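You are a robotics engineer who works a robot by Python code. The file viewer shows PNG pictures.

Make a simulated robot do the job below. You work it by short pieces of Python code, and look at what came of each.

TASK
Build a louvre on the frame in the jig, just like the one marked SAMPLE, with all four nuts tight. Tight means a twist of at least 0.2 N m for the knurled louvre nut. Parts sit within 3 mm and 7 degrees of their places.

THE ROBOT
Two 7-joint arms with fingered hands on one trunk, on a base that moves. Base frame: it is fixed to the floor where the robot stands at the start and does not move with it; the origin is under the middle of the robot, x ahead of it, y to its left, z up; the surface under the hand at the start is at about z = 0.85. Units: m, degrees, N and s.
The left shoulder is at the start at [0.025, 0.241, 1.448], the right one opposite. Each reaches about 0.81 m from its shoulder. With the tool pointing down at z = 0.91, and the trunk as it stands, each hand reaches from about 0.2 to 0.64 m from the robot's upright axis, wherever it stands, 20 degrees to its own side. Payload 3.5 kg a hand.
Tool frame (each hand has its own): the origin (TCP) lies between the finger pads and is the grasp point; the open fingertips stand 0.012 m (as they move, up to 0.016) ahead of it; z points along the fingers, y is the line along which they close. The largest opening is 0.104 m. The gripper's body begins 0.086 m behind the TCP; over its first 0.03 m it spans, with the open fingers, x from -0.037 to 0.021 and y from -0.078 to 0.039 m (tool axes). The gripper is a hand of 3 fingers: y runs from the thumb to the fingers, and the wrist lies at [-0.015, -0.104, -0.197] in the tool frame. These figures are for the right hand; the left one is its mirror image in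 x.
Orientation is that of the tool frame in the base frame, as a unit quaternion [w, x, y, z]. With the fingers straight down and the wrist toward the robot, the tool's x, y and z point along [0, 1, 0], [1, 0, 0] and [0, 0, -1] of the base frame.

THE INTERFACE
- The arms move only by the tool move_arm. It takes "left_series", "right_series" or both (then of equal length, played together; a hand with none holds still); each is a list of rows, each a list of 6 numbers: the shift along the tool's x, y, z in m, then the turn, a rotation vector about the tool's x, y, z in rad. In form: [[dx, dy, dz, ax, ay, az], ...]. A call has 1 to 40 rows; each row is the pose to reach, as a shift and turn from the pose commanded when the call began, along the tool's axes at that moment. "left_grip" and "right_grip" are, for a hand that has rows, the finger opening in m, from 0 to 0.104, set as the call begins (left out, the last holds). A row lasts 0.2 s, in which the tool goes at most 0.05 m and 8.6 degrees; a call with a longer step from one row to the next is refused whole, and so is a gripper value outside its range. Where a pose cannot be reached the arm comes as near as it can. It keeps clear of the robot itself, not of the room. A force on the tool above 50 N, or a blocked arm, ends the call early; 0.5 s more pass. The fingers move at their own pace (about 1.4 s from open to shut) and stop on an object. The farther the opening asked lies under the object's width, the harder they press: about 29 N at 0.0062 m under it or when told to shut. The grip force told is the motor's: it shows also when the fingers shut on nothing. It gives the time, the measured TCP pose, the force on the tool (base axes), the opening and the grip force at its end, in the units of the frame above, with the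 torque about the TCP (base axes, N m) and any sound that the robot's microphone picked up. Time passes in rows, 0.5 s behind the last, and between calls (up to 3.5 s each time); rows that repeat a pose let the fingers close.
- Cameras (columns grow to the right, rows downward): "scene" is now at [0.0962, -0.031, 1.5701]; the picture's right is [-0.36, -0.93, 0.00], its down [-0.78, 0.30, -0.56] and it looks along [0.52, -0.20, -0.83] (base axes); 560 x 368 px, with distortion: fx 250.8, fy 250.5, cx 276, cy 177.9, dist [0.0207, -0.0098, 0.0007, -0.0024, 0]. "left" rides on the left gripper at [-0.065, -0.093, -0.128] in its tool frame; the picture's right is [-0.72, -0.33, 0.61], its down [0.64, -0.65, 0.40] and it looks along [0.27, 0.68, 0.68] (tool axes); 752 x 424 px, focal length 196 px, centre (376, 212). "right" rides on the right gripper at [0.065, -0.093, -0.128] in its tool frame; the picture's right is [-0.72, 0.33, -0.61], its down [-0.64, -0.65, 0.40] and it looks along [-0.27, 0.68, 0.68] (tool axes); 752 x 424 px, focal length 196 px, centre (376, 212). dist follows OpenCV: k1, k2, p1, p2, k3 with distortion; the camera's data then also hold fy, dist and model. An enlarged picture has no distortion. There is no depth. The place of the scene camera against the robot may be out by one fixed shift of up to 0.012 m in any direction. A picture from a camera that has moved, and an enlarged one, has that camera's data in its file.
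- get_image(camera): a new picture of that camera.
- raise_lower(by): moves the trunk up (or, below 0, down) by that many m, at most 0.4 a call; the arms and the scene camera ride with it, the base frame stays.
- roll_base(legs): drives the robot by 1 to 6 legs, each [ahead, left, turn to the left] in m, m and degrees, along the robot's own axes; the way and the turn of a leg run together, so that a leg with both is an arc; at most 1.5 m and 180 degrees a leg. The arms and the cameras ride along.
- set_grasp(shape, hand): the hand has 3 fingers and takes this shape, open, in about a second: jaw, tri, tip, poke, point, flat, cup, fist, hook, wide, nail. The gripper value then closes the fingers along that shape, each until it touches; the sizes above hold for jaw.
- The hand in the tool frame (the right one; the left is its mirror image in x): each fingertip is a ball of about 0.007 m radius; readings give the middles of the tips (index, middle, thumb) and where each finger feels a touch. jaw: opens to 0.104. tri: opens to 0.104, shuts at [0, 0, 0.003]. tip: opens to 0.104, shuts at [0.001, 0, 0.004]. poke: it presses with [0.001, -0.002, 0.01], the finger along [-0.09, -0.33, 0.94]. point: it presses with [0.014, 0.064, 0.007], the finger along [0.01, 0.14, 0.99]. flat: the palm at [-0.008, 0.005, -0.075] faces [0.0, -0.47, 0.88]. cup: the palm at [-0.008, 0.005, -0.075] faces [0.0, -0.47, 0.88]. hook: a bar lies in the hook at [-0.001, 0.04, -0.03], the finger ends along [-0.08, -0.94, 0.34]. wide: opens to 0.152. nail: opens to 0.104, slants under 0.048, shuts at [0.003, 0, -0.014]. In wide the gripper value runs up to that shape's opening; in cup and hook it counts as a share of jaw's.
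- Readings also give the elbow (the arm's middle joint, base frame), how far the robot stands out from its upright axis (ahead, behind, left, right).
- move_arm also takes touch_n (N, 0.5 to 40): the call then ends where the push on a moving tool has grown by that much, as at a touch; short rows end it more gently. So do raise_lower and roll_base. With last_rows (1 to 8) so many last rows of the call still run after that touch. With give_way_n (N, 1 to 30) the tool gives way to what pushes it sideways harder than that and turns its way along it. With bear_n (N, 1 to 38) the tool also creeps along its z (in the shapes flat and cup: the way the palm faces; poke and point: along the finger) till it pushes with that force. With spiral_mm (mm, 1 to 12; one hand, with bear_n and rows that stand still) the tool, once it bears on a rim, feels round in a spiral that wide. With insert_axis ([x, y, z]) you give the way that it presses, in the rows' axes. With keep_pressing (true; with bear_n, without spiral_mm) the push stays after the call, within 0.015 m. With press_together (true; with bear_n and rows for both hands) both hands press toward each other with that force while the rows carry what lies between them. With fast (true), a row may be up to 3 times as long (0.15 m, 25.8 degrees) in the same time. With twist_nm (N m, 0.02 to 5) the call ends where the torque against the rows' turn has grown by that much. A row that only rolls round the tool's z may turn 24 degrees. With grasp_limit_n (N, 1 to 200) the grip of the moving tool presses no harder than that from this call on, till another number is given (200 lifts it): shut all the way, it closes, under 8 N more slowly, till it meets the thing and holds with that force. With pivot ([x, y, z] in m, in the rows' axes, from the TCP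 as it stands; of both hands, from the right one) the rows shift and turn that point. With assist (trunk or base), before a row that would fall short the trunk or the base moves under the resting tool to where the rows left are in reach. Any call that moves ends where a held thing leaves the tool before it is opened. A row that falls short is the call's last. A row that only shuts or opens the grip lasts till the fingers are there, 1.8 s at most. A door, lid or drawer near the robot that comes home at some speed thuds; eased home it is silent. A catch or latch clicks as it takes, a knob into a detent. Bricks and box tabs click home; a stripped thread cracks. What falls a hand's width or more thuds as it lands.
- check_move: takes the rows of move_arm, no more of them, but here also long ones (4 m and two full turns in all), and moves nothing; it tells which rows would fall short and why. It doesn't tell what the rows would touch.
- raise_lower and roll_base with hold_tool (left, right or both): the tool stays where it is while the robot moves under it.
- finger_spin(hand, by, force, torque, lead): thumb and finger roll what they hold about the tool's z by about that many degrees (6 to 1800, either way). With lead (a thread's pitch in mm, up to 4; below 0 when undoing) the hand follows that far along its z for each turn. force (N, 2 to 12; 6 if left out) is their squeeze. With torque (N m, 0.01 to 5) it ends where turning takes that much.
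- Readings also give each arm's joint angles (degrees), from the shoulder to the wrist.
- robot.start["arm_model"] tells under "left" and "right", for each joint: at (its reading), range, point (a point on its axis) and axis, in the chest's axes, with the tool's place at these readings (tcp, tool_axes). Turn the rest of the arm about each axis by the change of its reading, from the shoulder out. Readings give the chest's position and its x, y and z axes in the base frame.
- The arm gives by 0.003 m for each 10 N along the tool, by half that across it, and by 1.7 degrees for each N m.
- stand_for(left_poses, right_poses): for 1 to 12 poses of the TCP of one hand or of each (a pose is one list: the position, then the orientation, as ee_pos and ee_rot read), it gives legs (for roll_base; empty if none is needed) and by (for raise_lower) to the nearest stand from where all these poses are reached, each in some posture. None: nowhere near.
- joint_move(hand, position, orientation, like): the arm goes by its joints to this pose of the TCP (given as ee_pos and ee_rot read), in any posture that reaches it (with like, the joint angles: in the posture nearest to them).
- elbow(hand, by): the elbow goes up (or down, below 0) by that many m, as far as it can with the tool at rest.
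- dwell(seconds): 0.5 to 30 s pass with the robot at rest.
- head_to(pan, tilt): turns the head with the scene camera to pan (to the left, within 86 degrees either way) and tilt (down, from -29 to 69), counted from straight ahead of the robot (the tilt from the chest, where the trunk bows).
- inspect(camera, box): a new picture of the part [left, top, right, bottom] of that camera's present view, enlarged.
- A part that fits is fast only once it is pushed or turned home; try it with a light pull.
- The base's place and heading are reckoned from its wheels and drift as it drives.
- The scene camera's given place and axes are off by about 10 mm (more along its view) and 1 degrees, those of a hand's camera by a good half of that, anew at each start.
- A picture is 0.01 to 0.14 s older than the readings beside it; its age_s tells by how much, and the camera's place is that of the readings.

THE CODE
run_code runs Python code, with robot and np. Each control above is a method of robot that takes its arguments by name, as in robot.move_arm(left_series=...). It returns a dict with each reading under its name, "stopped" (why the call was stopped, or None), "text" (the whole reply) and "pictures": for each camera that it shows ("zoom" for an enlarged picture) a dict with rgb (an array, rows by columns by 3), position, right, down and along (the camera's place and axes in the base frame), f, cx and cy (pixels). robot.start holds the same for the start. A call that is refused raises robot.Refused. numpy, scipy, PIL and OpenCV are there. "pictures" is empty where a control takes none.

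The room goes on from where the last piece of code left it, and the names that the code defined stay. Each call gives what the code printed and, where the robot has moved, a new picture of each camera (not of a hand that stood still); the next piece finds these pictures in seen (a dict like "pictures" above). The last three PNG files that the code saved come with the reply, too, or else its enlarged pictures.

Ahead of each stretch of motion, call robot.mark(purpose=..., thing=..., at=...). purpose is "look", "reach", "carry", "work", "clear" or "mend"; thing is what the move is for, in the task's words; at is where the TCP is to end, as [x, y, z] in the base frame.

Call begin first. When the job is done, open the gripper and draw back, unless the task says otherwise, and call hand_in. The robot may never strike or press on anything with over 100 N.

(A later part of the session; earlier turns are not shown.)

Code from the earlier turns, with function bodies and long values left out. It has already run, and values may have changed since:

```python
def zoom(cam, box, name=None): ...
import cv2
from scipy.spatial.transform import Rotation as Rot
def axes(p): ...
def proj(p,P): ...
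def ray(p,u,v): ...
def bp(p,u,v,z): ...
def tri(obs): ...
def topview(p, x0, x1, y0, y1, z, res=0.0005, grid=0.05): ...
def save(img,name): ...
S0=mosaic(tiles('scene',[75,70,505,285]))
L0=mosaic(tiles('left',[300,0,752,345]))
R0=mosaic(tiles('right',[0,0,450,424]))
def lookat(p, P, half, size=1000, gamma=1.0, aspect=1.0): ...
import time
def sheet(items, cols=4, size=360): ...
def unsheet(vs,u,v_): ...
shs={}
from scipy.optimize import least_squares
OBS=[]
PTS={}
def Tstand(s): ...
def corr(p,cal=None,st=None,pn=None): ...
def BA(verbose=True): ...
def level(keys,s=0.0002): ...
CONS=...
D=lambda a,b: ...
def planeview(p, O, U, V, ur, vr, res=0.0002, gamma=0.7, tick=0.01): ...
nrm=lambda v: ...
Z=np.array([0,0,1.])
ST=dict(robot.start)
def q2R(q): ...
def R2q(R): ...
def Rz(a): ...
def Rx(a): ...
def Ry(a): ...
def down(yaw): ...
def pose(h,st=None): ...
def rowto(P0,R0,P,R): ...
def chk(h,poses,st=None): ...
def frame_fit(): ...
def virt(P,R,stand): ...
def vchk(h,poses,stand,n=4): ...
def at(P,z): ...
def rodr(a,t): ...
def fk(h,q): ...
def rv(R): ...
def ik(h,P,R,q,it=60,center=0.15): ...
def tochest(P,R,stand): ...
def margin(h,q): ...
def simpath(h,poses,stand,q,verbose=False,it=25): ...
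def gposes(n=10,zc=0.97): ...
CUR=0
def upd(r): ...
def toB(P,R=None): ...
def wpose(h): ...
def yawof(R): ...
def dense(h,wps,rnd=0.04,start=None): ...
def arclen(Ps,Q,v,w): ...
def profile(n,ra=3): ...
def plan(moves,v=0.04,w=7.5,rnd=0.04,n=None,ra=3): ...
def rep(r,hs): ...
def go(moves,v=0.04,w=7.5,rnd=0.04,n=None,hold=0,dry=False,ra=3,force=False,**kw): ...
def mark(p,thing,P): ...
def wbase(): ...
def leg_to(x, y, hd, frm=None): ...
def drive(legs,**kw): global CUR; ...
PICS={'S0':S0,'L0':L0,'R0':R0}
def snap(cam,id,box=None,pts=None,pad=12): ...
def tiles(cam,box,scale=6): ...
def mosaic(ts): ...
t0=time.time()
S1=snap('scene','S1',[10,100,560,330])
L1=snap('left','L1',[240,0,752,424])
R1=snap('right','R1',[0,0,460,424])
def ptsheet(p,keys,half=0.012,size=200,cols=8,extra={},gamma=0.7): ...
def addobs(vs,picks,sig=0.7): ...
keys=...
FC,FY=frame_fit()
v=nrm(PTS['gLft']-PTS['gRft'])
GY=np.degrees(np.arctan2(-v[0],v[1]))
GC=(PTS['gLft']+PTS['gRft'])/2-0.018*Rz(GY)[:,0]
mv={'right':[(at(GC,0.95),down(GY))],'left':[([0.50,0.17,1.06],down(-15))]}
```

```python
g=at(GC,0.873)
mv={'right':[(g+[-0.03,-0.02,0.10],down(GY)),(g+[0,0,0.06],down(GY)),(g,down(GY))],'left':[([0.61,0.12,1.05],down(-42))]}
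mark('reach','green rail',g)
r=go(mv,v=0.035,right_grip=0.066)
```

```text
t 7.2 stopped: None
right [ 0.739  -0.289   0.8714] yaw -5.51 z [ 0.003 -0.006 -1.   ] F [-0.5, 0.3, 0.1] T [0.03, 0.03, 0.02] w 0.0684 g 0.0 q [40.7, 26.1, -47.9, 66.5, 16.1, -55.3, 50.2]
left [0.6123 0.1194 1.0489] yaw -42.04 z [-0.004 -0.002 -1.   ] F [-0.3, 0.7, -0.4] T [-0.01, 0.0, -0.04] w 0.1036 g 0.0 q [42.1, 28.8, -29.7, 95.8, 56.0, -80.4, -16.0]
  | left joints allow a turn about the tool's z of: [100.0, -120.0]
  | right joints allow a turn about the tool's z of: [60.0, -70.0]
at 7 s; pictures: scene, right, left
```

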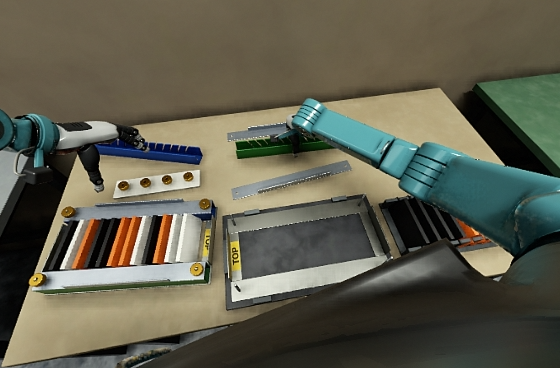

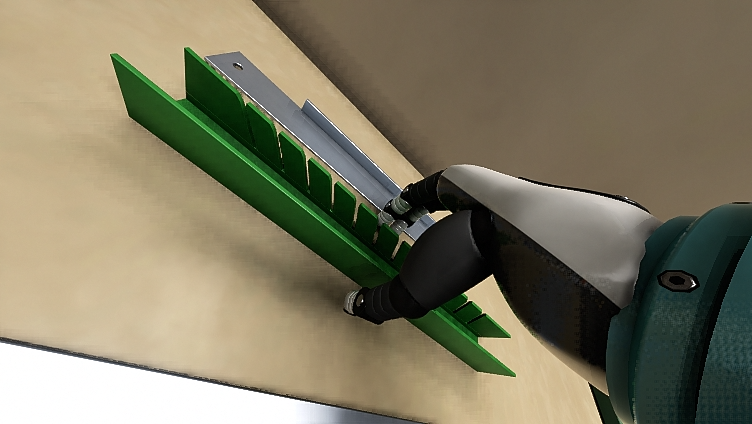

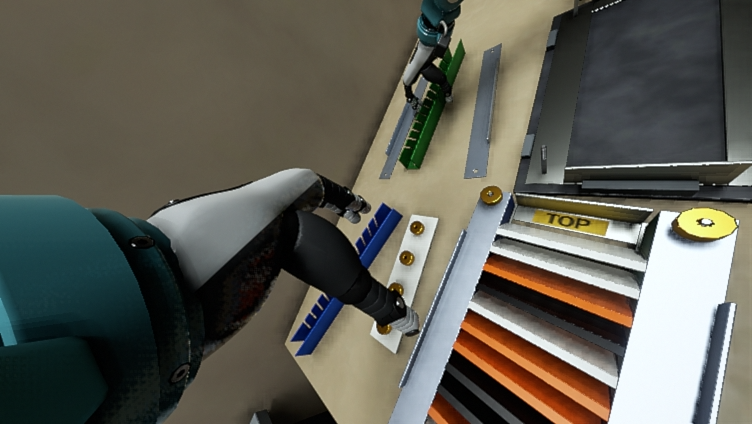

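```python
r=robot.get_image(camera='right'); print(r.keys()); print(r['text'])
print(seen['right']['position'], r['pictures']['right']['position'])
P,R=pose('right'); print(P+R@[0.065,-0.093,-0.128])
S2=snap('scene','S2',[10,100,500,320]); L2=snap('left','L2',[280,0,752,380]); R2=snap('right','R2',[90,30,530,390])
for n,p in [('S',S2),('L',L2),('R',R2)]:
    img,shs[n]=ptsheet(p,keys); save(img,'sh%s.png'%n)
```

```text
dict_keys(['stopped', 'text', 'taken', 'pictures'])
taken
[ 0.6526 -0.2191  1.    ] [ 0.6526 -0.2191  1.    ]
[ 0.6532 -0.2159  0.9988]
at 7 s; pictures: shS.png, shL.png, shR.png
```

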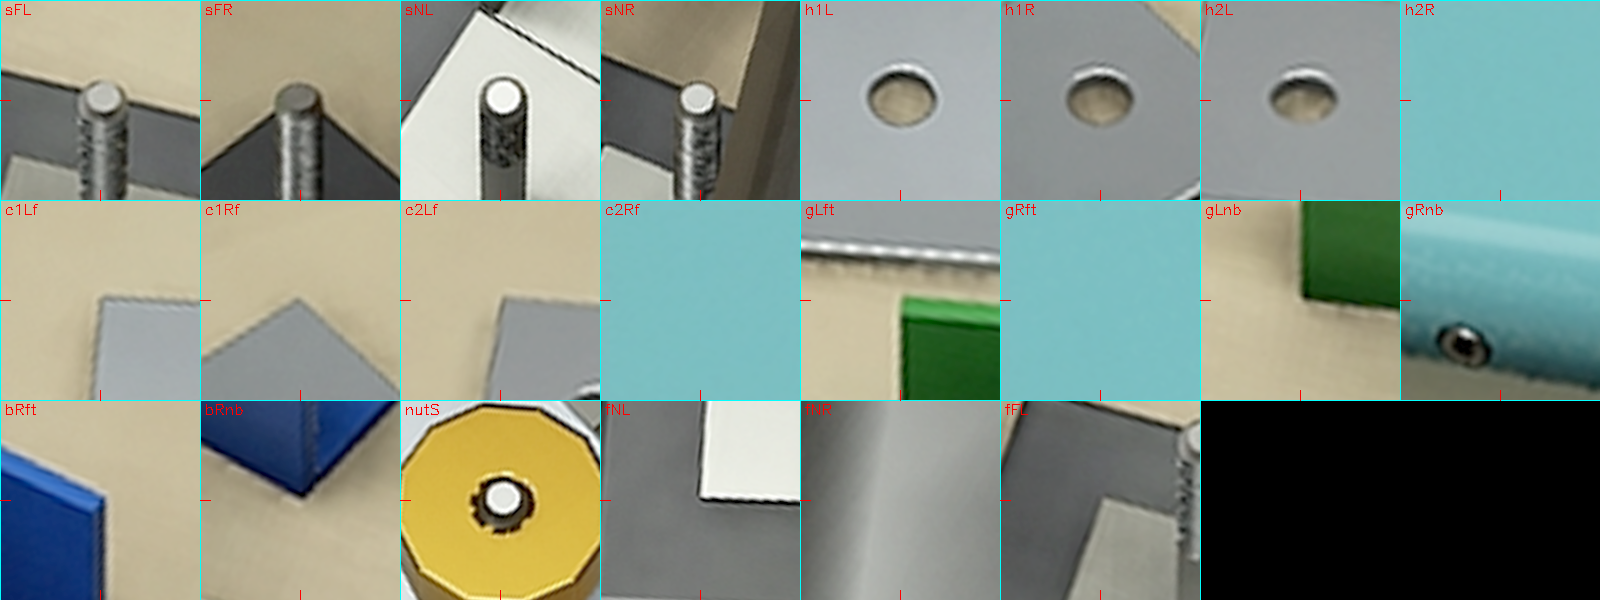

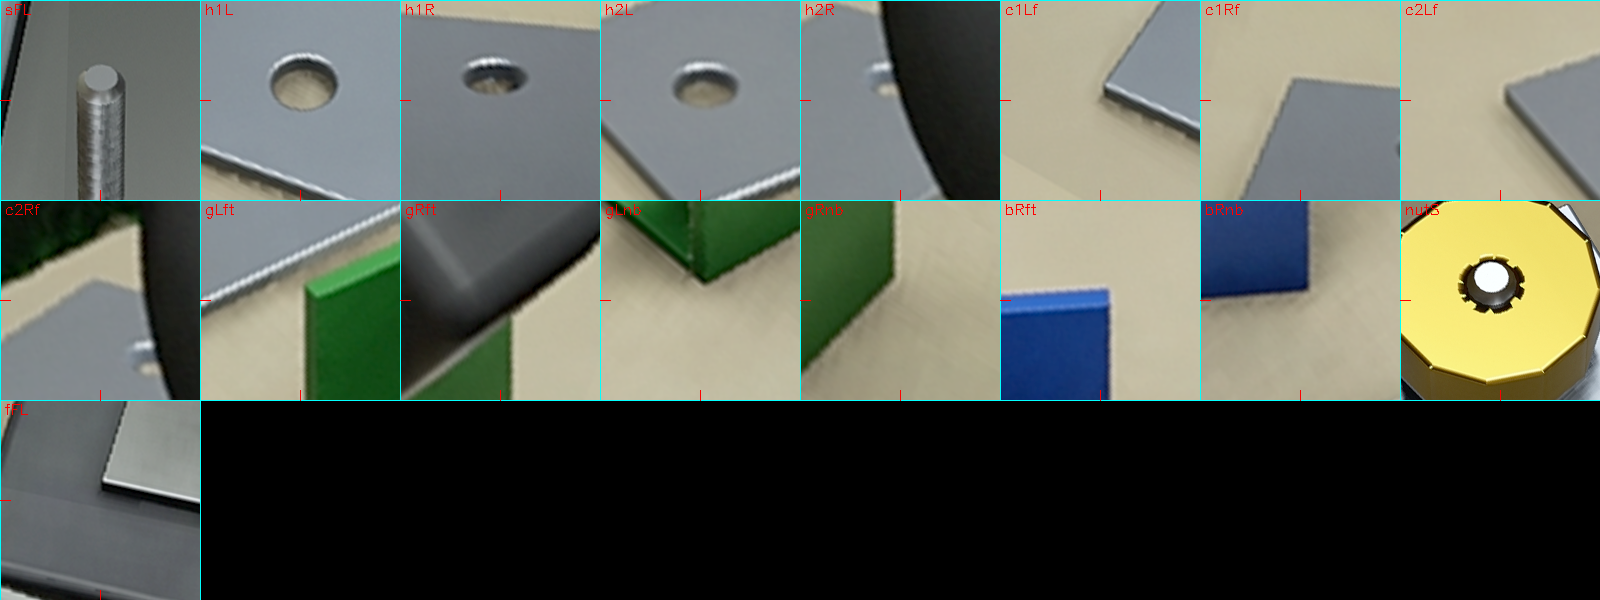

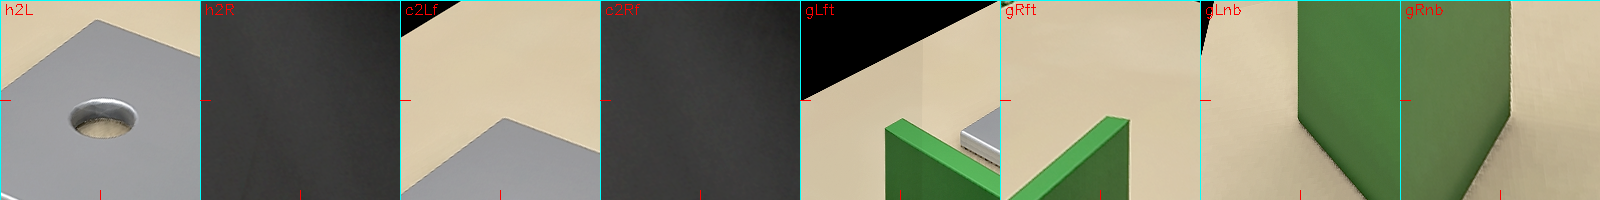

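```python
TC={}
for h in ['left','right']:
    P,R=pose(h,robot.start); p=robot.start['pictures'][h]
    TC[h]=(R.T@(p['position']-P),R.T@axes(p).T); print(h,TC[h][0],TC[h][1].T.ravel())
for h,p in [('left',L1),('right',R1)]:
    P,R=p['tool']; print(h,R.T@(p['position']-P),(R.T@axes(p).T).T.ravel())
addobs(shs['S'],{'sFL':(102,98),'sFR':(299,96),'sNL':(504,96),'sNR':(698,98),'h1L':(902,96),'h1R':(1100,96),'h2L':(1304,97),'c1Lf':(101,298),'c1Rf':(297,297),'c2Lf':(502,297),'gLft':(904,296),'gLnb':(1302,297),'bRft':(106,497),'bRnb':(303,498),'nutS':(503,497),'fNL':(700,498),'fFL':(1104,498)})
addobs(shs['L'],{'sFL':(101,78),'h1L':(304,82),'h1R':(496,77),'h2L':(706,85),'c1Lf':(1105,86),'c1Rf':(1294,78),'c2Lf':(1505,87),'c2Rf':(94,279),'gLft':(305,285),'gLnb':(706,284),'gRnb':(894,275),'bRft':(1108,289),'bRnb':(1308,288),'nutS':(1491,277),'fFL':(103,479)})
addobs(shs['R'],{'h2L':(103,119),'c2Lf':(504,117),'gLft':(902,118),'gRft':(1108,116),'gLnb':(1298,118),'gRnb':(1511,114)},sig=1.0)
BA()
for k in ['sFL','sFR','sNL','sNR','gLft','gRft','gLnb','h1L']: print(k,PTS[k])
```

```text
left [-0.0657 -0.0941 -0.1277] [-0.7179 -0.3275  0.6143  0.6422 -0.6523  0.4027  0.2688  0.6836  0.6786]
right [ 0.0638 -0.0931 -0.128 ] [-0.7182  0.3239 -0.6159 -0.6408 -0.6529  0.4039 -0.2713  0.6847  0.6764]
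left [-0.0634 -0.0929 -0.1281] [-0.7191 -0.326   0.6136  0.6411 -0.652   0.4049  0.2681  0.6845  0.6779]
right [ 0.0647 -0.0925 -0.1299] [-0.7193  0.3262 -0.6134 -0.6408 -0.6525  0.4044 -0.2683  0.684   0.6784]
scene [  6.2342   3.8416 -10.4139] [ 0.1603 -1.0853  0.246 ] sd [1.4 2.  2.7] [0.08 0.1  0.11]
left [ 0.6268 -1.9721 -5.1804] [0.0857 0.6532 0.0883] sd [2.1 1.6 2.3] [0.09 0.08 0.1 ]
right [-6.8728 -1.8456  3.7368] [ 0.081   0.4341 -0.077 ] sd [2.2 1.5 2.2] [0.1  0.09 0.1 ]
stand 1 [-1.4147 -0.2482] 0.16879669692577118
S0 rms 0.49 worst gRft 1.0 pn [ 0.2 -0.1  0.1] [-0.01 -0.03 -0.03]
L0 rms 0.53 worst gRft 1.5 pn [0.1 0.7 0.4] [-0.04 -0.03  0.11]
R0 rms 0.63 worst gLft 1.6 pn [-0.3 -0.5 -0.2] [0.04 0.06 0.01]
S1 rms 0.33 worst sNL 0.6 pn [-0.1  0.1 -0. ] [0.   0.01 0.02]
L1 rms 0.49 worst sNL 1.2 pn [ 0.1 -0.6  0.3] [-0.02  0.   -0.02]
R1 rms 0.38 worst bRnb 0.7 pn [-0.   0.2 -0.5] [-0.02 -0.   -0.04]
S2 rms 0.42 worst c1Rf 0.7 pn [-0.1 -0.  -0. ] [0.01 0.01 0.01]
L2 rms 0.37 worst c1Lf 0.7 pn [-0.1  0.  -1.1] [ 0.06 -0.01 -0.1 ]
R2 rms 0.54 worst c2Lf 0.8 pn [0.4 0.2 0.8] [-0.04 -0.07  0.03]
sFL [ 0.5124 -0.0726  0.9186]
sFR [ 0.4915 -0.4077  0.9187]
sNL [ 0.3529 -0.0625  0.9188]
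sNR [ 0.3318 -0.3979  0.9187]
gLft [ 0.7729 -0.1129  0.8868]
gRft [ 0.7376 -0.4749  0.8867]
gLnb [ 0.7355 -0.1096  0.8473]
h1L [ 0.6113 -0.091   0.8498]
at 7 s; pictures: none, as the robot has not moved
```

```python
A_=(TC['right'][1]+ (np.diag([-1,1,1])@TC['left'][1])*[-1,1,1])/2
print(A_.T)
cr=np.array([0.0646,-0.0931,-0.1284]); Ar=np.array([[-0.7186,0.3262,-0.6141],[-0.6412,-0.6524,0.4041],[-0.2688,0.6841,0.6781]]); Ar=axes(dict(right=Ar[0],down=Ar[1],along=Ar[2])).T
TC={'right':(cr,Ar),'left':(cr*[-1,1,1],(np.diag([-1,1,1])@Ar)*[-1,1,1])}
def toolfrom(p,h):
    # tool pose that goes with a (raw) hand picture, in the robot's own frame
    R=axes(p).T@TC[h][1].T; return p['position']-R@TC[h][0],R
def settle(hs=('left','right')):
    for h in hs:
        p=robot.get_image(camera=h)['pictures'][h]; P,R=toolfrom(p,h); ST[h+'_ee_pos']=P; ST[h+'_ee_rot']=R2q(R)
settle(); print(wpose('right')[0],yawof(wpose('right')[1]))
FC,FY=frame_fit(); FN=FC+Rz(FY)@[-0.08,0,0]; FF=FC+Rz(FY)@[0.08,0,0]
P,R=wpose('right'); y0=yawof(R)
def gpath(P,y0,zc=0.965,zend=0.957):
    return [(at(P,0.93),down(y0))]+[(at(P+(FF-P)*min(1,s*1.25),zc),down(y0+s*(FY+180-y0))) for s in [0.15,0.35,0.55,0.8]]+[(at(FF,zend),down(FY+180))]
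ser,pl=plan({'right':gpath(P,y0)},v=0.03,w=7.5); print(len(ser['right_series']))
print(robot.check_move(**ser)['text'])
```

```text
[[-0.718   0.3257 -0.6151]
 [-0.6415 -0.6526  0.4033]
 [-0.27    0.6841  0.6775]]
[ 0.7383 -0.2911  0.8719] -5.590498761969728
29
right hand would fall short: row 28, 29 (row 28: joint 6, 7 at its end (1 is at the shoulder); short by 0.001 m and 108.0 degrees; another posture of the arm reaches the last pose; with assist the robot looks for a place from which the rows are in reach)
right fingertips at the last pose, as now bent (base frame): [[0.463, -0.244, 0.954], [0.464, -0.227, 0.954], [0.545, -0.244, 0.955]]
at 7 s; pictures: scene
```

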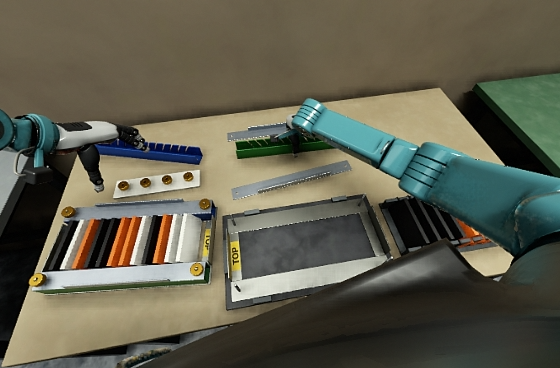

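```python
for dz in [0.04,0.06,0.08,0.1]:
    wp=[(p-[0,0,dz],r) for p,r in gpath(P,y0)[1:]]+[(at(FF,0.88-dz),down(FY+180))]
    ser,pl=plan({'right':wp},v=0.035,w=7.5); print(dz,len(ser['right_series']),robot.check_move(**ser)['text'].split('\n')[0][:200])
```

```text
0.04 30 right hand would fall short: row 27, 28, 29, 30 (row 27: joint 6, 7 at its end (1 is at the shoulder); short by 0.006 m and 95.0 degrees; another posture of the arm reaches the last pose; with assist 
0.06 30 right hand would fall short: row 27, 28, 29, 30 (row 27: the arm would meet the robot's body; short by 0.008 m and 104.0 degrees; another posture of the arm reaches the last pose; with assist the robo
0.08 30 right hand would fall short: row 27, 28, 29, 30 (row 27: the arm would meet the robot's body; short by 0.007 m and 98.0 degrees; another posture of the arm reaches the last pose; with assist the robot
0.1 30 right hand would fall short: row 27, 28, 29, 30 (row 27: the arm would meet the robot's body; short by 0.007 m and 90.0 degrees; another posture of the arm reaches the last pose; with assist the robot
at 7 s; pictures: scene
```

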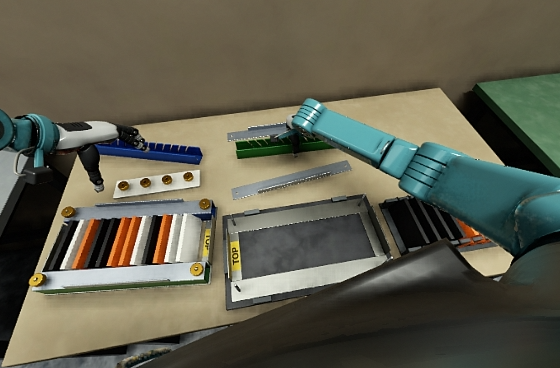

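```python
_plan=plan
def plan(*a,**k):
    ser,pl=_plan(*a,**k)
    for rows in ser.values():
        prev=np.zeros(3)
        for row in rows:
            w=np.array(row[3:]); n=np.linalg.norm(w)
            if n>1e-6:
                alt=w*(1-2*np.pi/n)
                if np.linalg.norm(alt-prev)<np.linalg.norm(w-prev): w=alt
            row[3:]=[float(x) for x in w]; prev=w
    return ser,pl
ser,pl=plan({'right':gpath(P,y0)+[(at(FF,0.88),down(FY+180))]},v=0.03,w=7.5); print(len(ser['right_series']))
print(robot.check_move(**ser)['text'])
```

```text
32
every row is in reach
right fingertips at the last pose, as now bent (base frame): [[0.463, -0.244, 0.877], [0.464, -0.227, 0.877], [0.544, -0.244, 0.878]]
at 7 s; pictures: scene
```

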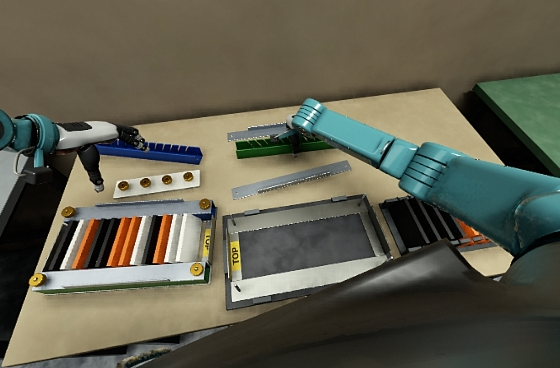

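```python
def grip(h,w,n=1,**kw):
    r=upd(robot.move_arm(**{h+'_series':[[0.]*6]*n,h+'_grip':w},**kw)); rep(r,[h]); print(ST[h+'_fingertips']); return r
r=grip('right',0.02)
print(r['text'])
```

```text
t 8.8 stopped: None
right [ 0.739  -0.2888  0.8714] yaw -5.51 z [ 0.004 -0.004 -1.   ] F [0.8, -0.3, 0.6] T [-0.02, -0.04, 0.08] w 0.0272 g 29.2 q [40.6, 26.1, -47.9, 66.6, 16.0, -55.2, 50.2]
  | left_mean force: [-0.08, 0.06, 0.06]
  | right_mean force: [0.16, -0.08, 0.1]
  | right_touch: [[0.0047, 0.0167, 0.0038], [-0.0112, 0.0173, 0.0037], [0.0001, -0.0208, 0.0028]]
  | right joints allow a turn about the tool's z of: [60.0, -70.0]
[[0.0052, 0.0211, 0.0037], [-0.0118, 0.021, 0.0041], [0.0004, -0.025, 0.0032]]
t: 8.8
left_ee_pos: [0.6137, 0.1178, 1.0488]
left_ee_rot: [0.001, 0.914, 0.406, -0.003]
left_wrist_force: [-0.4, -0.2, 0.7]
left_mean force: [-0.08, 0.06, 0.06]
left_wrist_torque: [0.01, -0.03, 0.0]
left_width: 0.1036
left_grip_force: 0.1
left_shape: jaw
left_fingertips: [[-0.006, 0.0578, 0.0035], [0.0106, 0.0595, 0.0038], [0.001, -0.0588, 0.0011]]
left_joint angles: [42.1, 28.8, -29.7, 95.9, 55.9, -80.4, -15.8]
left_elbow: [0.3017, 0.2893, 1.1461]
right_ee_pos: [0.7396, -0.2907, 0.8714]
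right_ee_rot: [0.003, 0.741, 0.671, 0.0]
right_wrist_force: [0.8, -0.3, 0.6]
right_mean force: [0.16, -0.08, 0.1]
right_wrist_torque: [-0.02, -0.04, 0.08]
right_width: 0.0272
right_grip_force: 29.2
right_shape: jaw
right_fingertips: [[0.0052, 0.0211, 0.0037], [-0.0118, 0.021, 0.0041], [0.0004, -0.025, 0.0032]]
right_touch: [[0.0047, 0.0167, 0.0038], [-0.0112, 0.0173, 0.0037], [0.0001, -0.0208, 0.0028]]
right_joint angles: [40.6, 26.1, -47.9, 66.6, 16.0, -55.2, 50.2]
right_elbow: [0.3966, -0.4336, 1.1283]
right joints allow a turn about the tool's z of: [60.0, -70.0]
trunk travel left (down, up): [-0.433, 0.321]
robot x, y, heading: [0.1249, -0.108, 7.9]
stands out: [0.64, 0.24, 0.448, 0.431]
chest position: [0.1426, -0.1086, 1.3379]
chest axes: [[0.9898, 0.1347, -0.0462], [-0.1348, 0.9909, 0.0], [0.0458, 0.0062, 0.9989]]
head pan, tilt: [-21.1, 56.2]
at 9 s; pictures: scene, right
```

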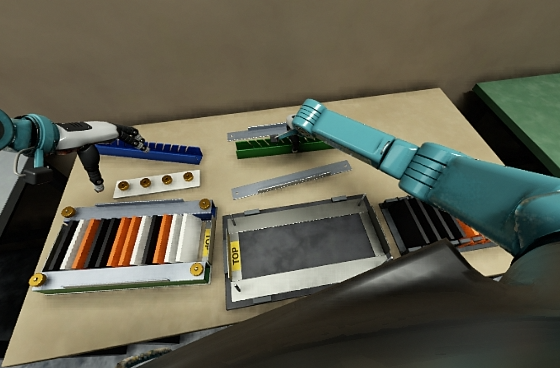

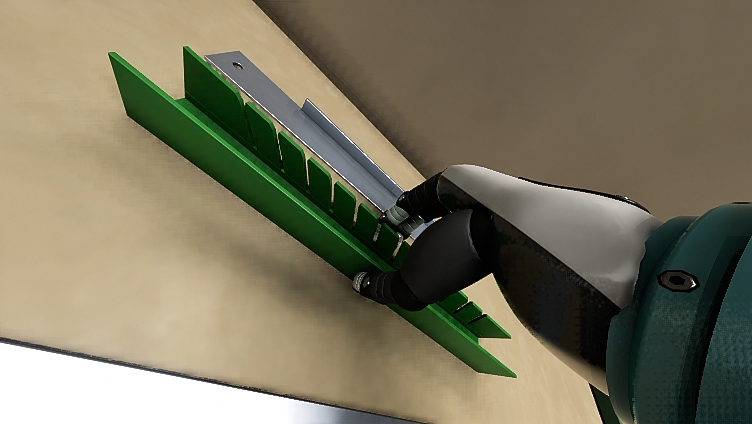

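```python
settle(['right']); P,R=wpose('right'); y0=yawof(R)
tgt=at(FF,0.956)+[-0.002,-0.001,0]
wp=gpath(P,y0)[:-1]+[(tgt,down(FY+180))]
mark('carry','green rail',at(tgt,0.881))
r=go({'right':wp},v=0.028,w=7.5,hold=2); print(ST['right_fingertips'])
```

```text
t 15.4 stopped: None
right [ 0.5023 -0.241   0.956 ] yaw 176.03 z [-0.003  0.006 -1.   ] F [0.0, 0.0, -2.4] T [-0.01, -0.01, -0.03] w 0.0257 g 26.8 q [57.7, 32.8, -72.2, 85.5, 94.4, -102.9, -116.5]
  | left_mean force: [0.24, 0.0, 0.31]
  | right_mean force: [0.11, -0.01, -3.52]
  | right_touch: [[0.0074, 0.0172, 0.004], [-0.0112, 0.0168, 0.0048], [-0.0002, -0.021, 0.0028]]
  | right joints allow a turn about the tool's z of: [230.0, -90.0]
[[0.0071, 0.0207, 0.0041], [-0.0118, 0.021, 0.0041], [0.0, -0.0262, 0.0037]]
at 15 s; pictures: scene, right
```

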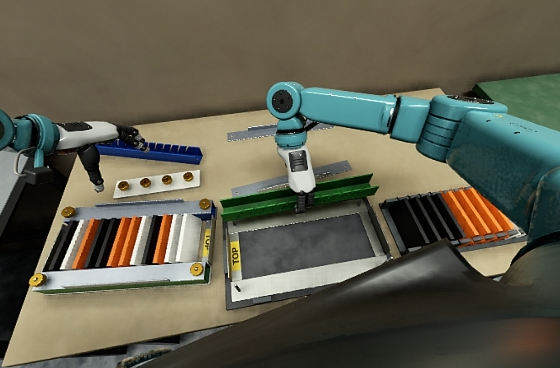

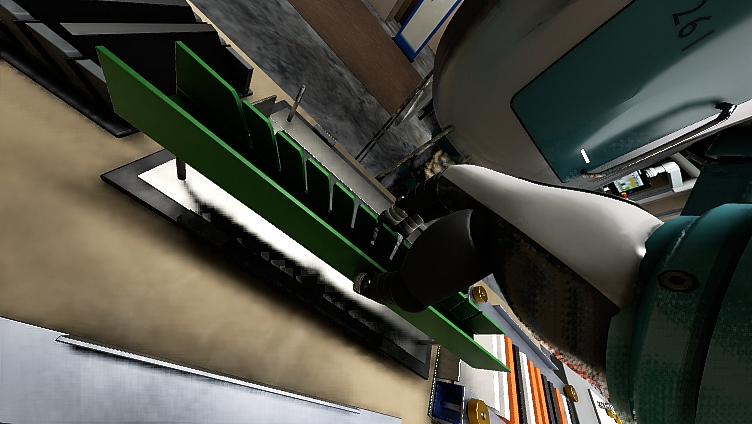

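```python
S3=snap('scene','S3',[50,100,500,320]); L3=snap('left','L3',[360,0,752,250]); R3=snap('right','R3',[0,0,640,424])
keys3=['sFL','sFR','sNL','sNR','bFL','bFR','bNL','bNR','h1L','h1R','h2L','h2R','c1Lf','c1Rf','c2Lf','c2Rf','bRft','bRnb','nutS','fNL','fNR','fFL']
for n,p in [('S',S3),('L',L3),('R',R3)]:
    img,shs[n]=ptsheet(p,keys3); save(img,'sh%s.png'%n)
```

```text
at 15 s; pictures: shS.png, shL.png, shR.png
```

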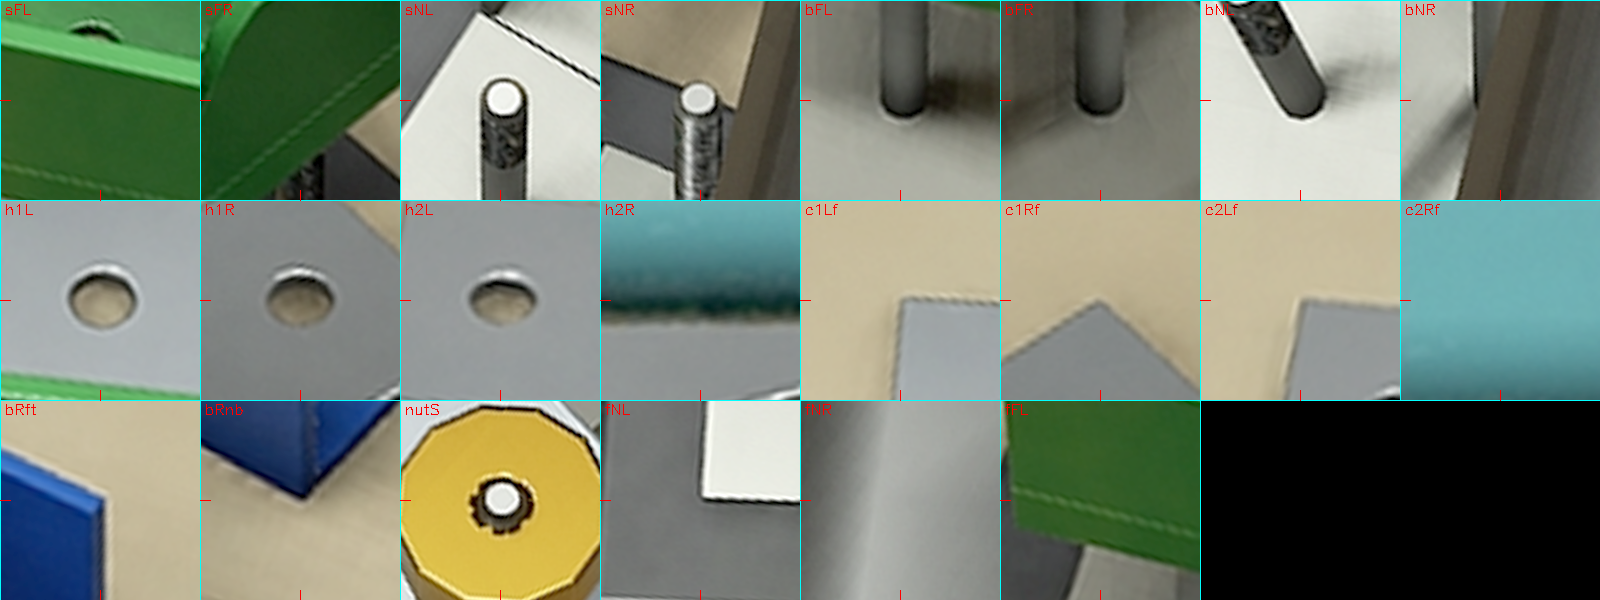

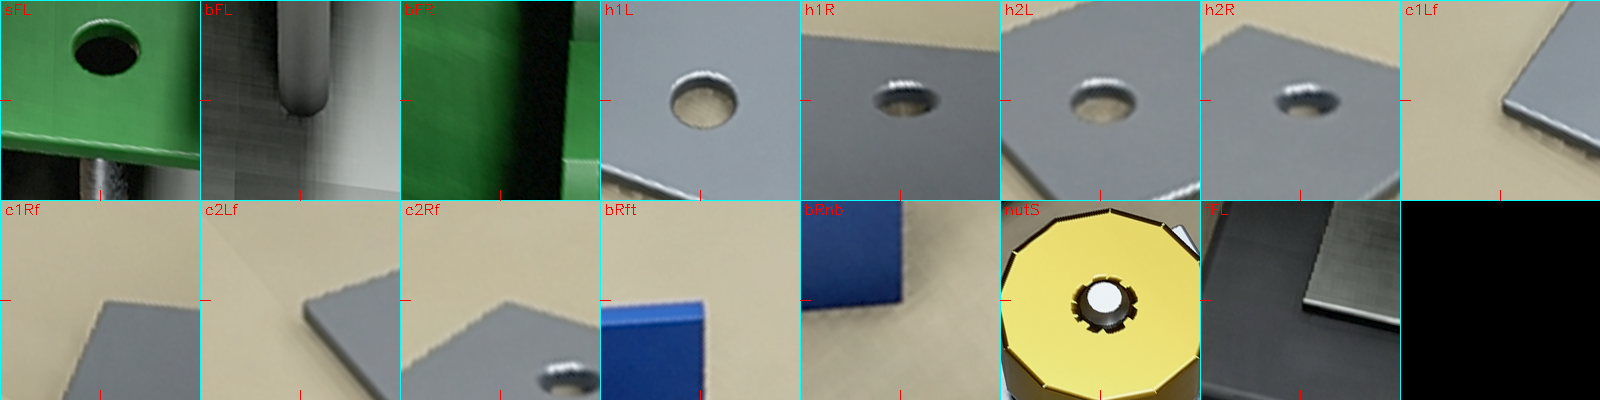

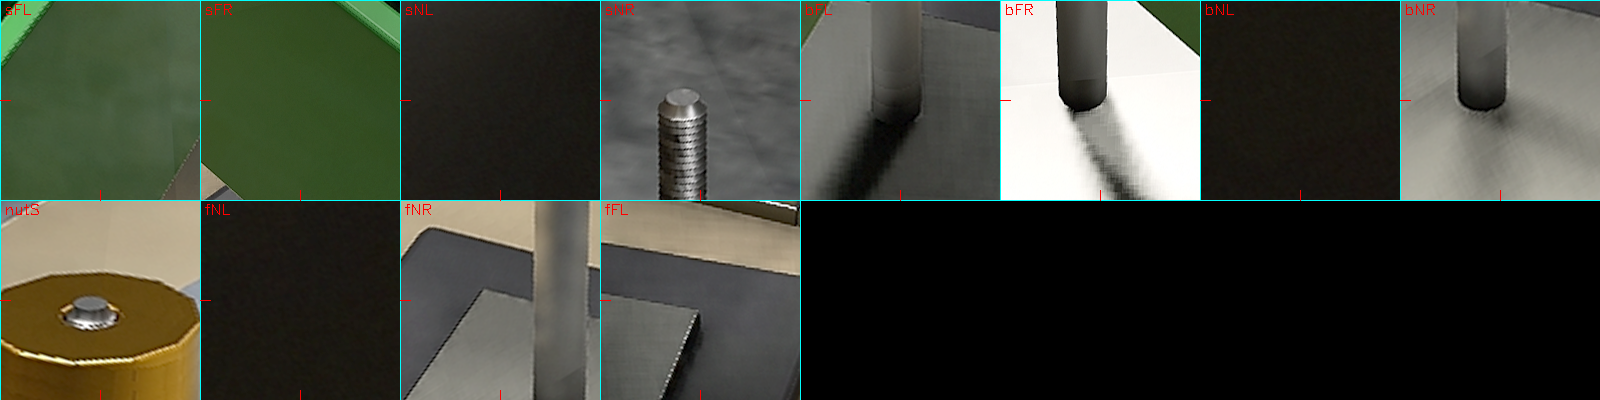

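```python
addobs(shs['S'],{'sNL':(504,98),'sNR':(698,99),'bFL':(903,100),'bFR':(1099,100),'bNL':(1303,99),'h1L':(102,298),'h1R':(300,298),'h2L':(503,298),'c1Lf':(902,299),'c1Rf':(1099,299),'c2Lf':(1302,299),'bRft':(106,498),'bRnb':(303,499),'nutS':(502,498),'fNL':(701,498)})
addobs(shs['L'],{'bFL':(303,99),'h1L':(704,100),'h1R':(906,100),'h2L':(1104,101),'h2R':(1307,101),'c1Lf':(1503,100),'c1Rf':(104,300),'c2Lf':(303,304),'c2Rf':(505,301),'bRft':(703,302),'bRnb':(902,301),'nutS':(1104,297),'fFL':(1303,298)})
addobs(shs['R'],{'sNR':(682,97),'bFL':(896,107),'bFR':(1083,96),'bNR':(1482,98),'nutS':(90,304),'fNR':(484,290),'fFL':(700,311)},sig=1.0)
import inspect as _i
CONS.append(level(['bFL','bFR','bNL','bNR','fNL','fNR','fFL'],0.0003))
CONS.append(lambda D:np.concatenate([(D['s'+k]-D['b'+k])[:2] for k in ['FL','FR','NL','NR']])/0.0002)
BA()
for k in ['sFL','sFR','sNL','sNR','bFL','fFL','fNL','fNR','gLnb','h1L']: print(k,PTS[k])
FC,FY=frame_fit(); FN=FC+Rz(FY)@[-0.08,0,0]; FF=FC+Rz(FY)@[0.08,0,0]; print(FC,FY)

# ---- edge models
from scipy.ndimage import map_coordinates, gaussian_filter1d
def box(lo,hi,R=np.eye(3),t=np.zeros(3)):
    lo=np.array(lo,float);hi=np.array(hi,float); return (np.array(R),np.array(R)@((lo+hi)/2)+t,(hi-lo)/2)
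def circle(c,r,n=16):
    a=np.linspace(0,2*np.pi,n+1); P=np.c_[r*np.cos(a),r*np.sin(a),0*a]+c; return [(P[i],P[i+1]) for i in range(n)]
def poly(P,closed=True):
    P=np.array(P,float); n=len(P); return [(P[i],P[(i+1)%n]) for i in range(n if closed else n-1)]
def mkmodel(edges,solids,step=0.003):
    X=[];Tn=[]
    for e in edges:
        a,b=np.array(e[0],float),np.array(e[1],float); L=np.linalg.norm(b-a); st=e[2] if len(e)>2 else step; n=max(1,int(L/st))
        for s in (np.arange(n)+0.5)/n: X.append(a+(b-a)*s); Tn.append((b-a)/L)
    return dict(X=np.array(X),T=np.array(Tn),solids=solids,edges=edges)
def visible(X,C,solids,eps=0.0004):
    vis=np.ones(len(X),bool)
    for R,c,h in solids:
        o=(X-c)@R; d=(C-X)@R; d=np.where(np.abs(d)<1e-9,1e-9,d); hh=np.maximum(h-eps,h*0.5)
        t1=(-hh-o)/d; t2=(hh-o)/d; tn=np.minimum(t1,t2).max(1); tf=np.maximum(t1,t2).min(1)
        vis&=~((tn<tf)&(tf>0)&(tn<1))
    return vis
def xs(solids,T): R,t=T; return [(R@r,R@c+t,h) for r,c,h in solids]
def matches(q,M,T,rng,occl=[],thr=4.0):
    R,t=T; X=M['X']@R.T+t; Tn=M['T']@R.T; C=q['position']; H,W=q['rgb'].shape[:2]
    dep=(X-C)@q['along']; ok=visible(X,C,xs(M['solids'],T)+occl)&(dep>0.02)
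    uv=proj(q,X); tg=proj(q,X+Tn*1e-4)-uv; tl=np.linalg.norm(tg,axis=1); tg/=tl[:,None]+1e-12; n=np.c_[-tg[:,1],tg[:,0]]
    ok&=(uv[:,0]>4)&(uv[:,0]<W-4)&(uv[:,1]>4)&(uv[:,1]<H-4)
    ix=np.where(ok)[0]
    if len(ix)==0: return ix,np.zeros((0,2)),np.zeros((0,2)),np.zeros(0)
    ppm=q['f']/dep[ix]   # px per m
    K=41; s=np.linspace(-1,1,K)[None]*np.maximum(rng*ppm,3)[:,None]
    prof=0
    for a in (-2,-1,0,1,2):
        pp=uv[ix,None]+s[...,None]*n[ix,None]+a*1.2*tg[ix,None]
        prof=prof+cv2.remap(q['rgb'],pp[...,0].astype(np.float32),pp[...,1].astype(np.float32),cv2.INTER_LINEAR).astype(float)/5
    black=(prof.sum(2)<1).any(1)
    prof=255*(prof/255)**0.7; ds=s[:,1]-s[:,0]
    g=np.linalg.norm(np.gradient(gaussian_filter1d(prof,1.2,axis=1),axis=1),axis=2)/ds[:,None]
    loc=np.zeros_like(g,bool); loc[:,1:-1]=(g[:,1:-1]>=g[:,:-2])&(g[:,1:-1]>g[:,2:])
    sc=np.where(loc&(g>thr),np.minimum(g,30)**0.5*np.exp(-np.linspace(-1,1,K)**2*1.0)[None],0)
    j=sc.argmax(1); good=(sc.max(1)>0)&~black; j=np.clip(j,1,K-2); r_=np.arange(len(j))
    den=g[r_,j-1]-2*g[r_,j]+g[r_,j+1]; off=np.clip(0.5*(g[r_,j-1]-g[r_,j+1])/np.where(np.abs(den)<1e-9,-1,den),-1,1)
    m=uv[ix]+(s[r_,j]+off*ds)[:,None]*n[ix]
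    return ix[good],m[good],n[ix][good],ppm[good]
def perturb(T,x): return Rot.from_rotvec(x[3:6]).as_matrix()@T[0],T[1]+x[:3]
def fit(M,T,qs,rngs=(0.004,0.003,0.002,0.0012,0.0008,0.0008),prior=(0.01,0.01,0.01,0.1,0.1,0.1),occl=[],verbose=True):
    x=np.zeros(6); pr=np.array(prior)
    for rng in rngs:
        ms=[matches(q,M,perturb(T,x),rng,occl) for q in qs]
        def f(x):
            R,t=perturb(T,x); r=[x/pr]
            for q,(ix,m,n,ppm) in zip(qs,ms):
                if len(ix): r.append(((proj(q,M['X'][ix]@R.T+t)-m)*n).sum(1)/np.maximum(ppm*rng*0.2,0.5))
            return np.concatenate(r)
        sol=least_squares(f,x,x_scale=0.001,loss='cauchy'); x=sol.x
    if verbose:
        r=f(x)[6:]; sd=np.sqrt(np.diag(np.linalg.inv(sol.jac.T@sol.jac)))
        print('fit n',[len(m[0]) for m in ms],'inl %.2f'%(np.abs(r)<1.5).mean(),'d',(x[:3]*1000).round(2),np.degrees(x[3:]).round(2),'sd',(sd[:3]*1000).round(2),np.degrees(sd[3:]).round(2))
    return perturb(T,x)
def overlay(q,items,P,half,size=700,gamma=0.7,aspect=1.0,occl=[]):
    v=lookat(q,P,half,size,gamma,aspect); img=np.ascontiguousarray(v['rgb'])
    sol=sum([xs(M['solids'],T) for M,T in items],[])+occl
    for M,T in items:
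        if 'fine' not in M: M['fine']=mkmodel([e[:2] for e in M['edges']],[],0.001)['X']
        X=M['fine']@T[0].T+T[1]; ok=visible(X,q['position'],sol)&((X-q['position'])@v['along']>0.01)
        for u,w in proj(v,X[ok]):
            if 0<=u<img.shape[1] and 0<=w<img.shape[0]: cv2.circle(img,(int(u*16),int(w*16)),10,(255,0,255),-1,cv2.LINE_AA,4)
    return img
def railmodel(sgn):
    # slotted wall at +x; sgn=+1: slot mouths lean toward +y
    L=0.1815; e=[]; U_=[(-.018,0),(-.018,.04),(-.015,.04),(-.015,.003),(.015,.003),(.015,.04),(.018,.04),(.018,0)]
    for y in (-L,L): e+=[(a,b,0.0012) for a,b in poly([(x,y,z) for x,z in U_])]
    for x,z in [(-.018,0),(-.018,.04),(-.015,.04),(.018,0)]: e.append(((x,-L,z),(x,L,z),0.005))
    for x in (.015,.018):
        e.append(((x,sgn*L,.04),(x,sgn*0.150,.04))); e.append(((x,-sgn*L,.04),(x,-sgn*0.134,.04)))
        for k in range(11): e.append(((x,sgn*(0.1395-.025*k),.04),(x,sgn*(0.1255-.025*k),.04),0.005))
    for y in (-.168,.168): e+=circle([0,y,.003],0.004,20)
    return mkmodel(e,[box([-.018,-L,0],[-.015,L,.04]),box([.015,-L,0],[.018,L,.04]),box([-.018,-L,0],[.018,L,.003])])
MG=railmodel(1); MB=railmodel(-1)
ZT=PTS['gLnb'][2]
TG0=fit(MG,(Rz(GY),at((PTS['gLft']+PTS['gRft'])/2-0.018*Rz(GY)[:,0],ZT)),[corr(p) for p in (S0,L0,R0,S1,L1,R1,R2)]); print(TG0[1])
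q=corr(R2); ims=[overlay(q,[(MG,TG0)],TG0[0]@[0,y,0.02]+TG0[1],0.035,500) for y in (0.168,0.06,-0.168)]
q=corr(L1); ims2=[overlay(q,[(MG,TG0)],TG0[0]@[0,y,0.02]+TG0[1],0.035,500) for y in (0.168,0.06,-0.168)]
save(np.vstack([np.hstack(ims),np.hstack(ims2)]),'a.png')
```

```text
scene [  7.3948   3.6507 -10.6679] [ 0.1737 -1.1401  0.1639] sd [1.  1.9 2.7] [0.06 0.08 0.09]
left [ 1.1926 -2.5702 -5.4633] [0.0349 0.5853 0.0191] sd [2.  1.4 2.2] [0.08 0.07 0.08]
right [-6.0501 -1.6346  4.0262] [ 0.1154  0.4092 -0.1269] sd [2.  1.3 2.1] [0.08 0.07 0.08]
stand 1 [-1.272   0.1557] 0.15919940623739645
S0 rms 0.51 worst gRft 0.9 pn [ 0.3 -0.1  0. ] [-0.   -0.03 -0.04]
L0 rms 0.57 worst gRft 1.5 pn [-0.   0.6  0.6] [-0.05 -0.02  0.09]
R0 rms 0.72 worst nutS 1.9 pn [-0.3 -0.4 -0.1] [0.04 0.04 0.02]
S1 rms 0.30 worst fNL 0.5 pn [-0.1  0.  -0.1] [0.   0.01 0.02]
L1 rms 0.50 worst sNL 1.4 pn [-0.1 -0.7  0.4] [-0.03  0.01 -0.03]
R1 rms 0.37 worst bRnb 0.7 pn [-0.   0.1 -0.4] [-0.03 -0.02 -0.02]
S2 rms 0.38 worst c1Rf 0.7 pn [-0.1 -0.1 -0.1] [0.   0.01 0.01]
L2 rms 0.36 worst c1Lf 0.7 pn [-0.1 -0.1 -0.8] [ 0.07  0.   -0.1 ]
R2 rms 0.58 worst c2Lf 0.9 pn [0.4 0.4 0.8] [-0.02 -0.07  0.07]
S3 rms 0.39 worst bRft 0.7 pn [-0.1  0.1  0.1] [-0.    0.01  0.01]
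L3 rms 0.39 worst fFL 0.7 pn [ 0.2 -0.1 -0.2] [-0.   -0.04  0.02]
R3 rms 0.67 worst fFL 1.3 pn [ 0.   0.1 -0.1] [ 0.01 -0.03 -0.06]
sFL [ 0.5125 -0.0731  0.9188]
sFR [ 0.492  -0.4082  0.9189]
sNL [ 0.3529 -0.0632  0.9191]
sNR [ 0.3323 -0.3986  0.9189]
bFL [ 0.5124 -0.073   0.8576]
fFL [ 0.5332 -0.0566  0.8578]
fNL [ 0.3342 -0.0444  0.8579]
fNR [ 0.3116 -0.415   0.8577]
gLnb [ 0.7358 -0.1097  0.8475]
h1L [ 0.6115 -0.0913  0.85  ]
[ 0.4224 -0.2358  0.9189] -3.499430914227998
fit n [559, 485, 482, 504, 398, 549, 304] inl 0.71 d [-2.07  0.48  0.57] [0.12 2.   0.07] sd [0.03 0.01 0.03] [0.01 0.03 0.01]
[ 0.7358 -0.2918  0.8481]
at 15 s; pictures: a.png
```

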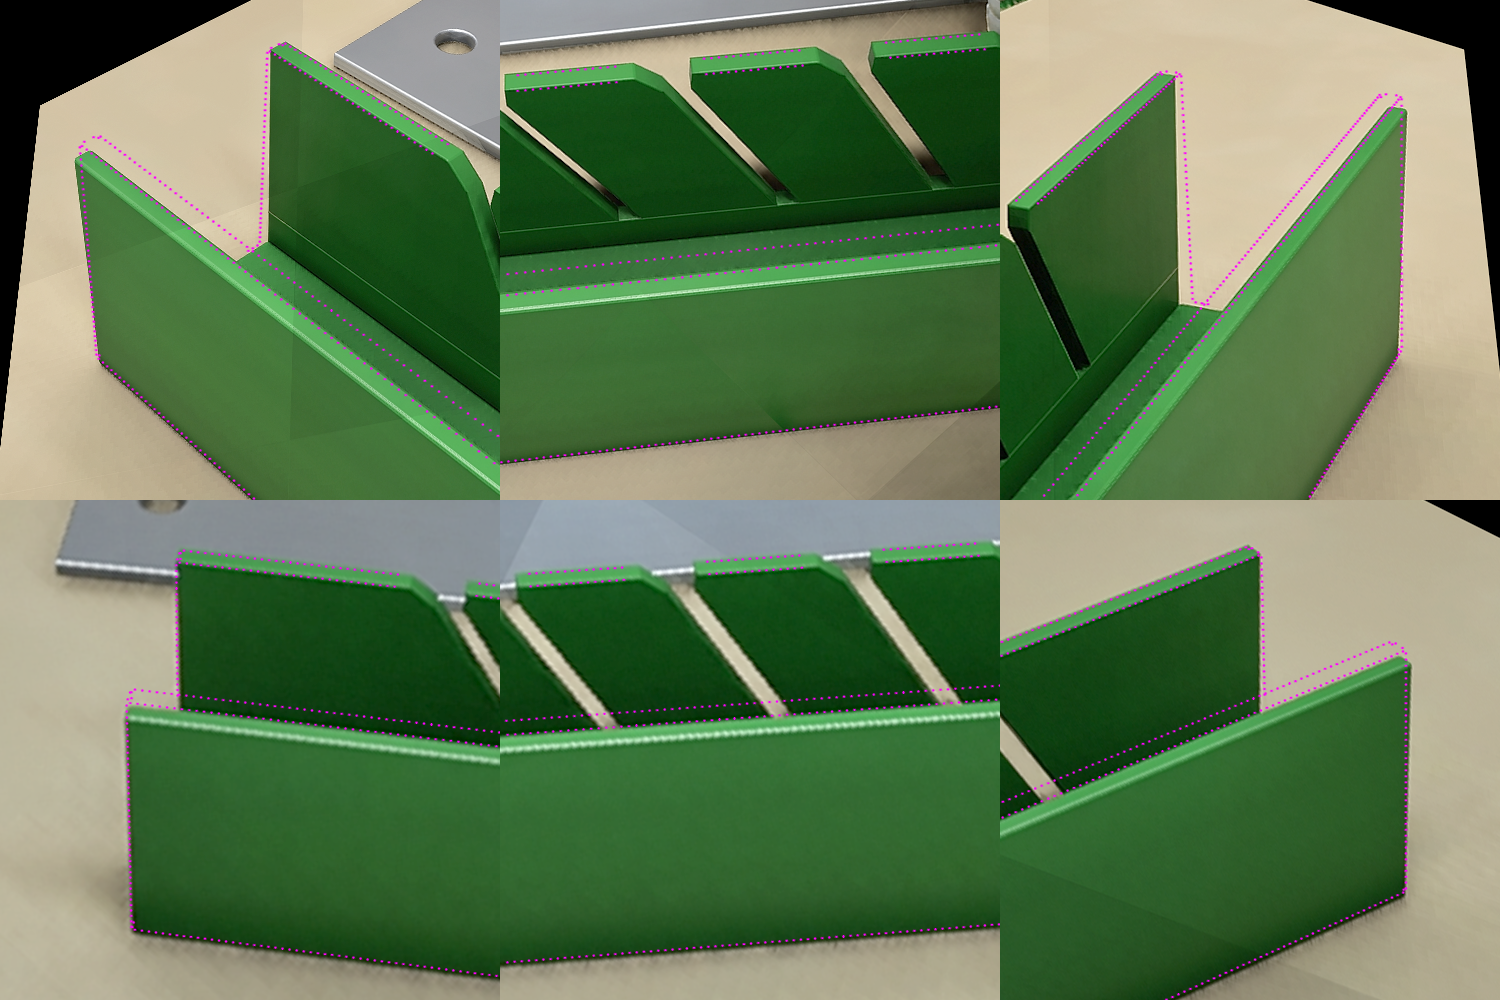

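```python
Rg=Rz(GY); O=at((PTS['gLft']+PTS['gRft'])/2-0.019*Rg[:,0],ZT); Lh=np.linalg.norm(PTS['gLft']-PTS['gRft'])/2; print(Lh,(PTS['gLft']-PTS['gLnb'])@Rg,(PTS['gRft']-PTS['gRnb'])@Rg)
a=planeview(corr(L2),O+Lh*Rg[:,1],Rg[:,0],Z,(-0.025,0.025),(-0.005,0.05),0.00008,tick=0.005)
b=planeview(corr(R1),O-Lh*Rg[:,1],Rg[:,0],Z,(-0.025,0.025),(-0.005,0.05),0.00008,tick=0.005)
save(np.hstack([a,b]),'a.png')
```

```text
0.18190235488156908 [0.0376 0.0004 0.0395] [ 0.0377 -0.0003  0.0393]
at 15 s; pictures: a.png
```

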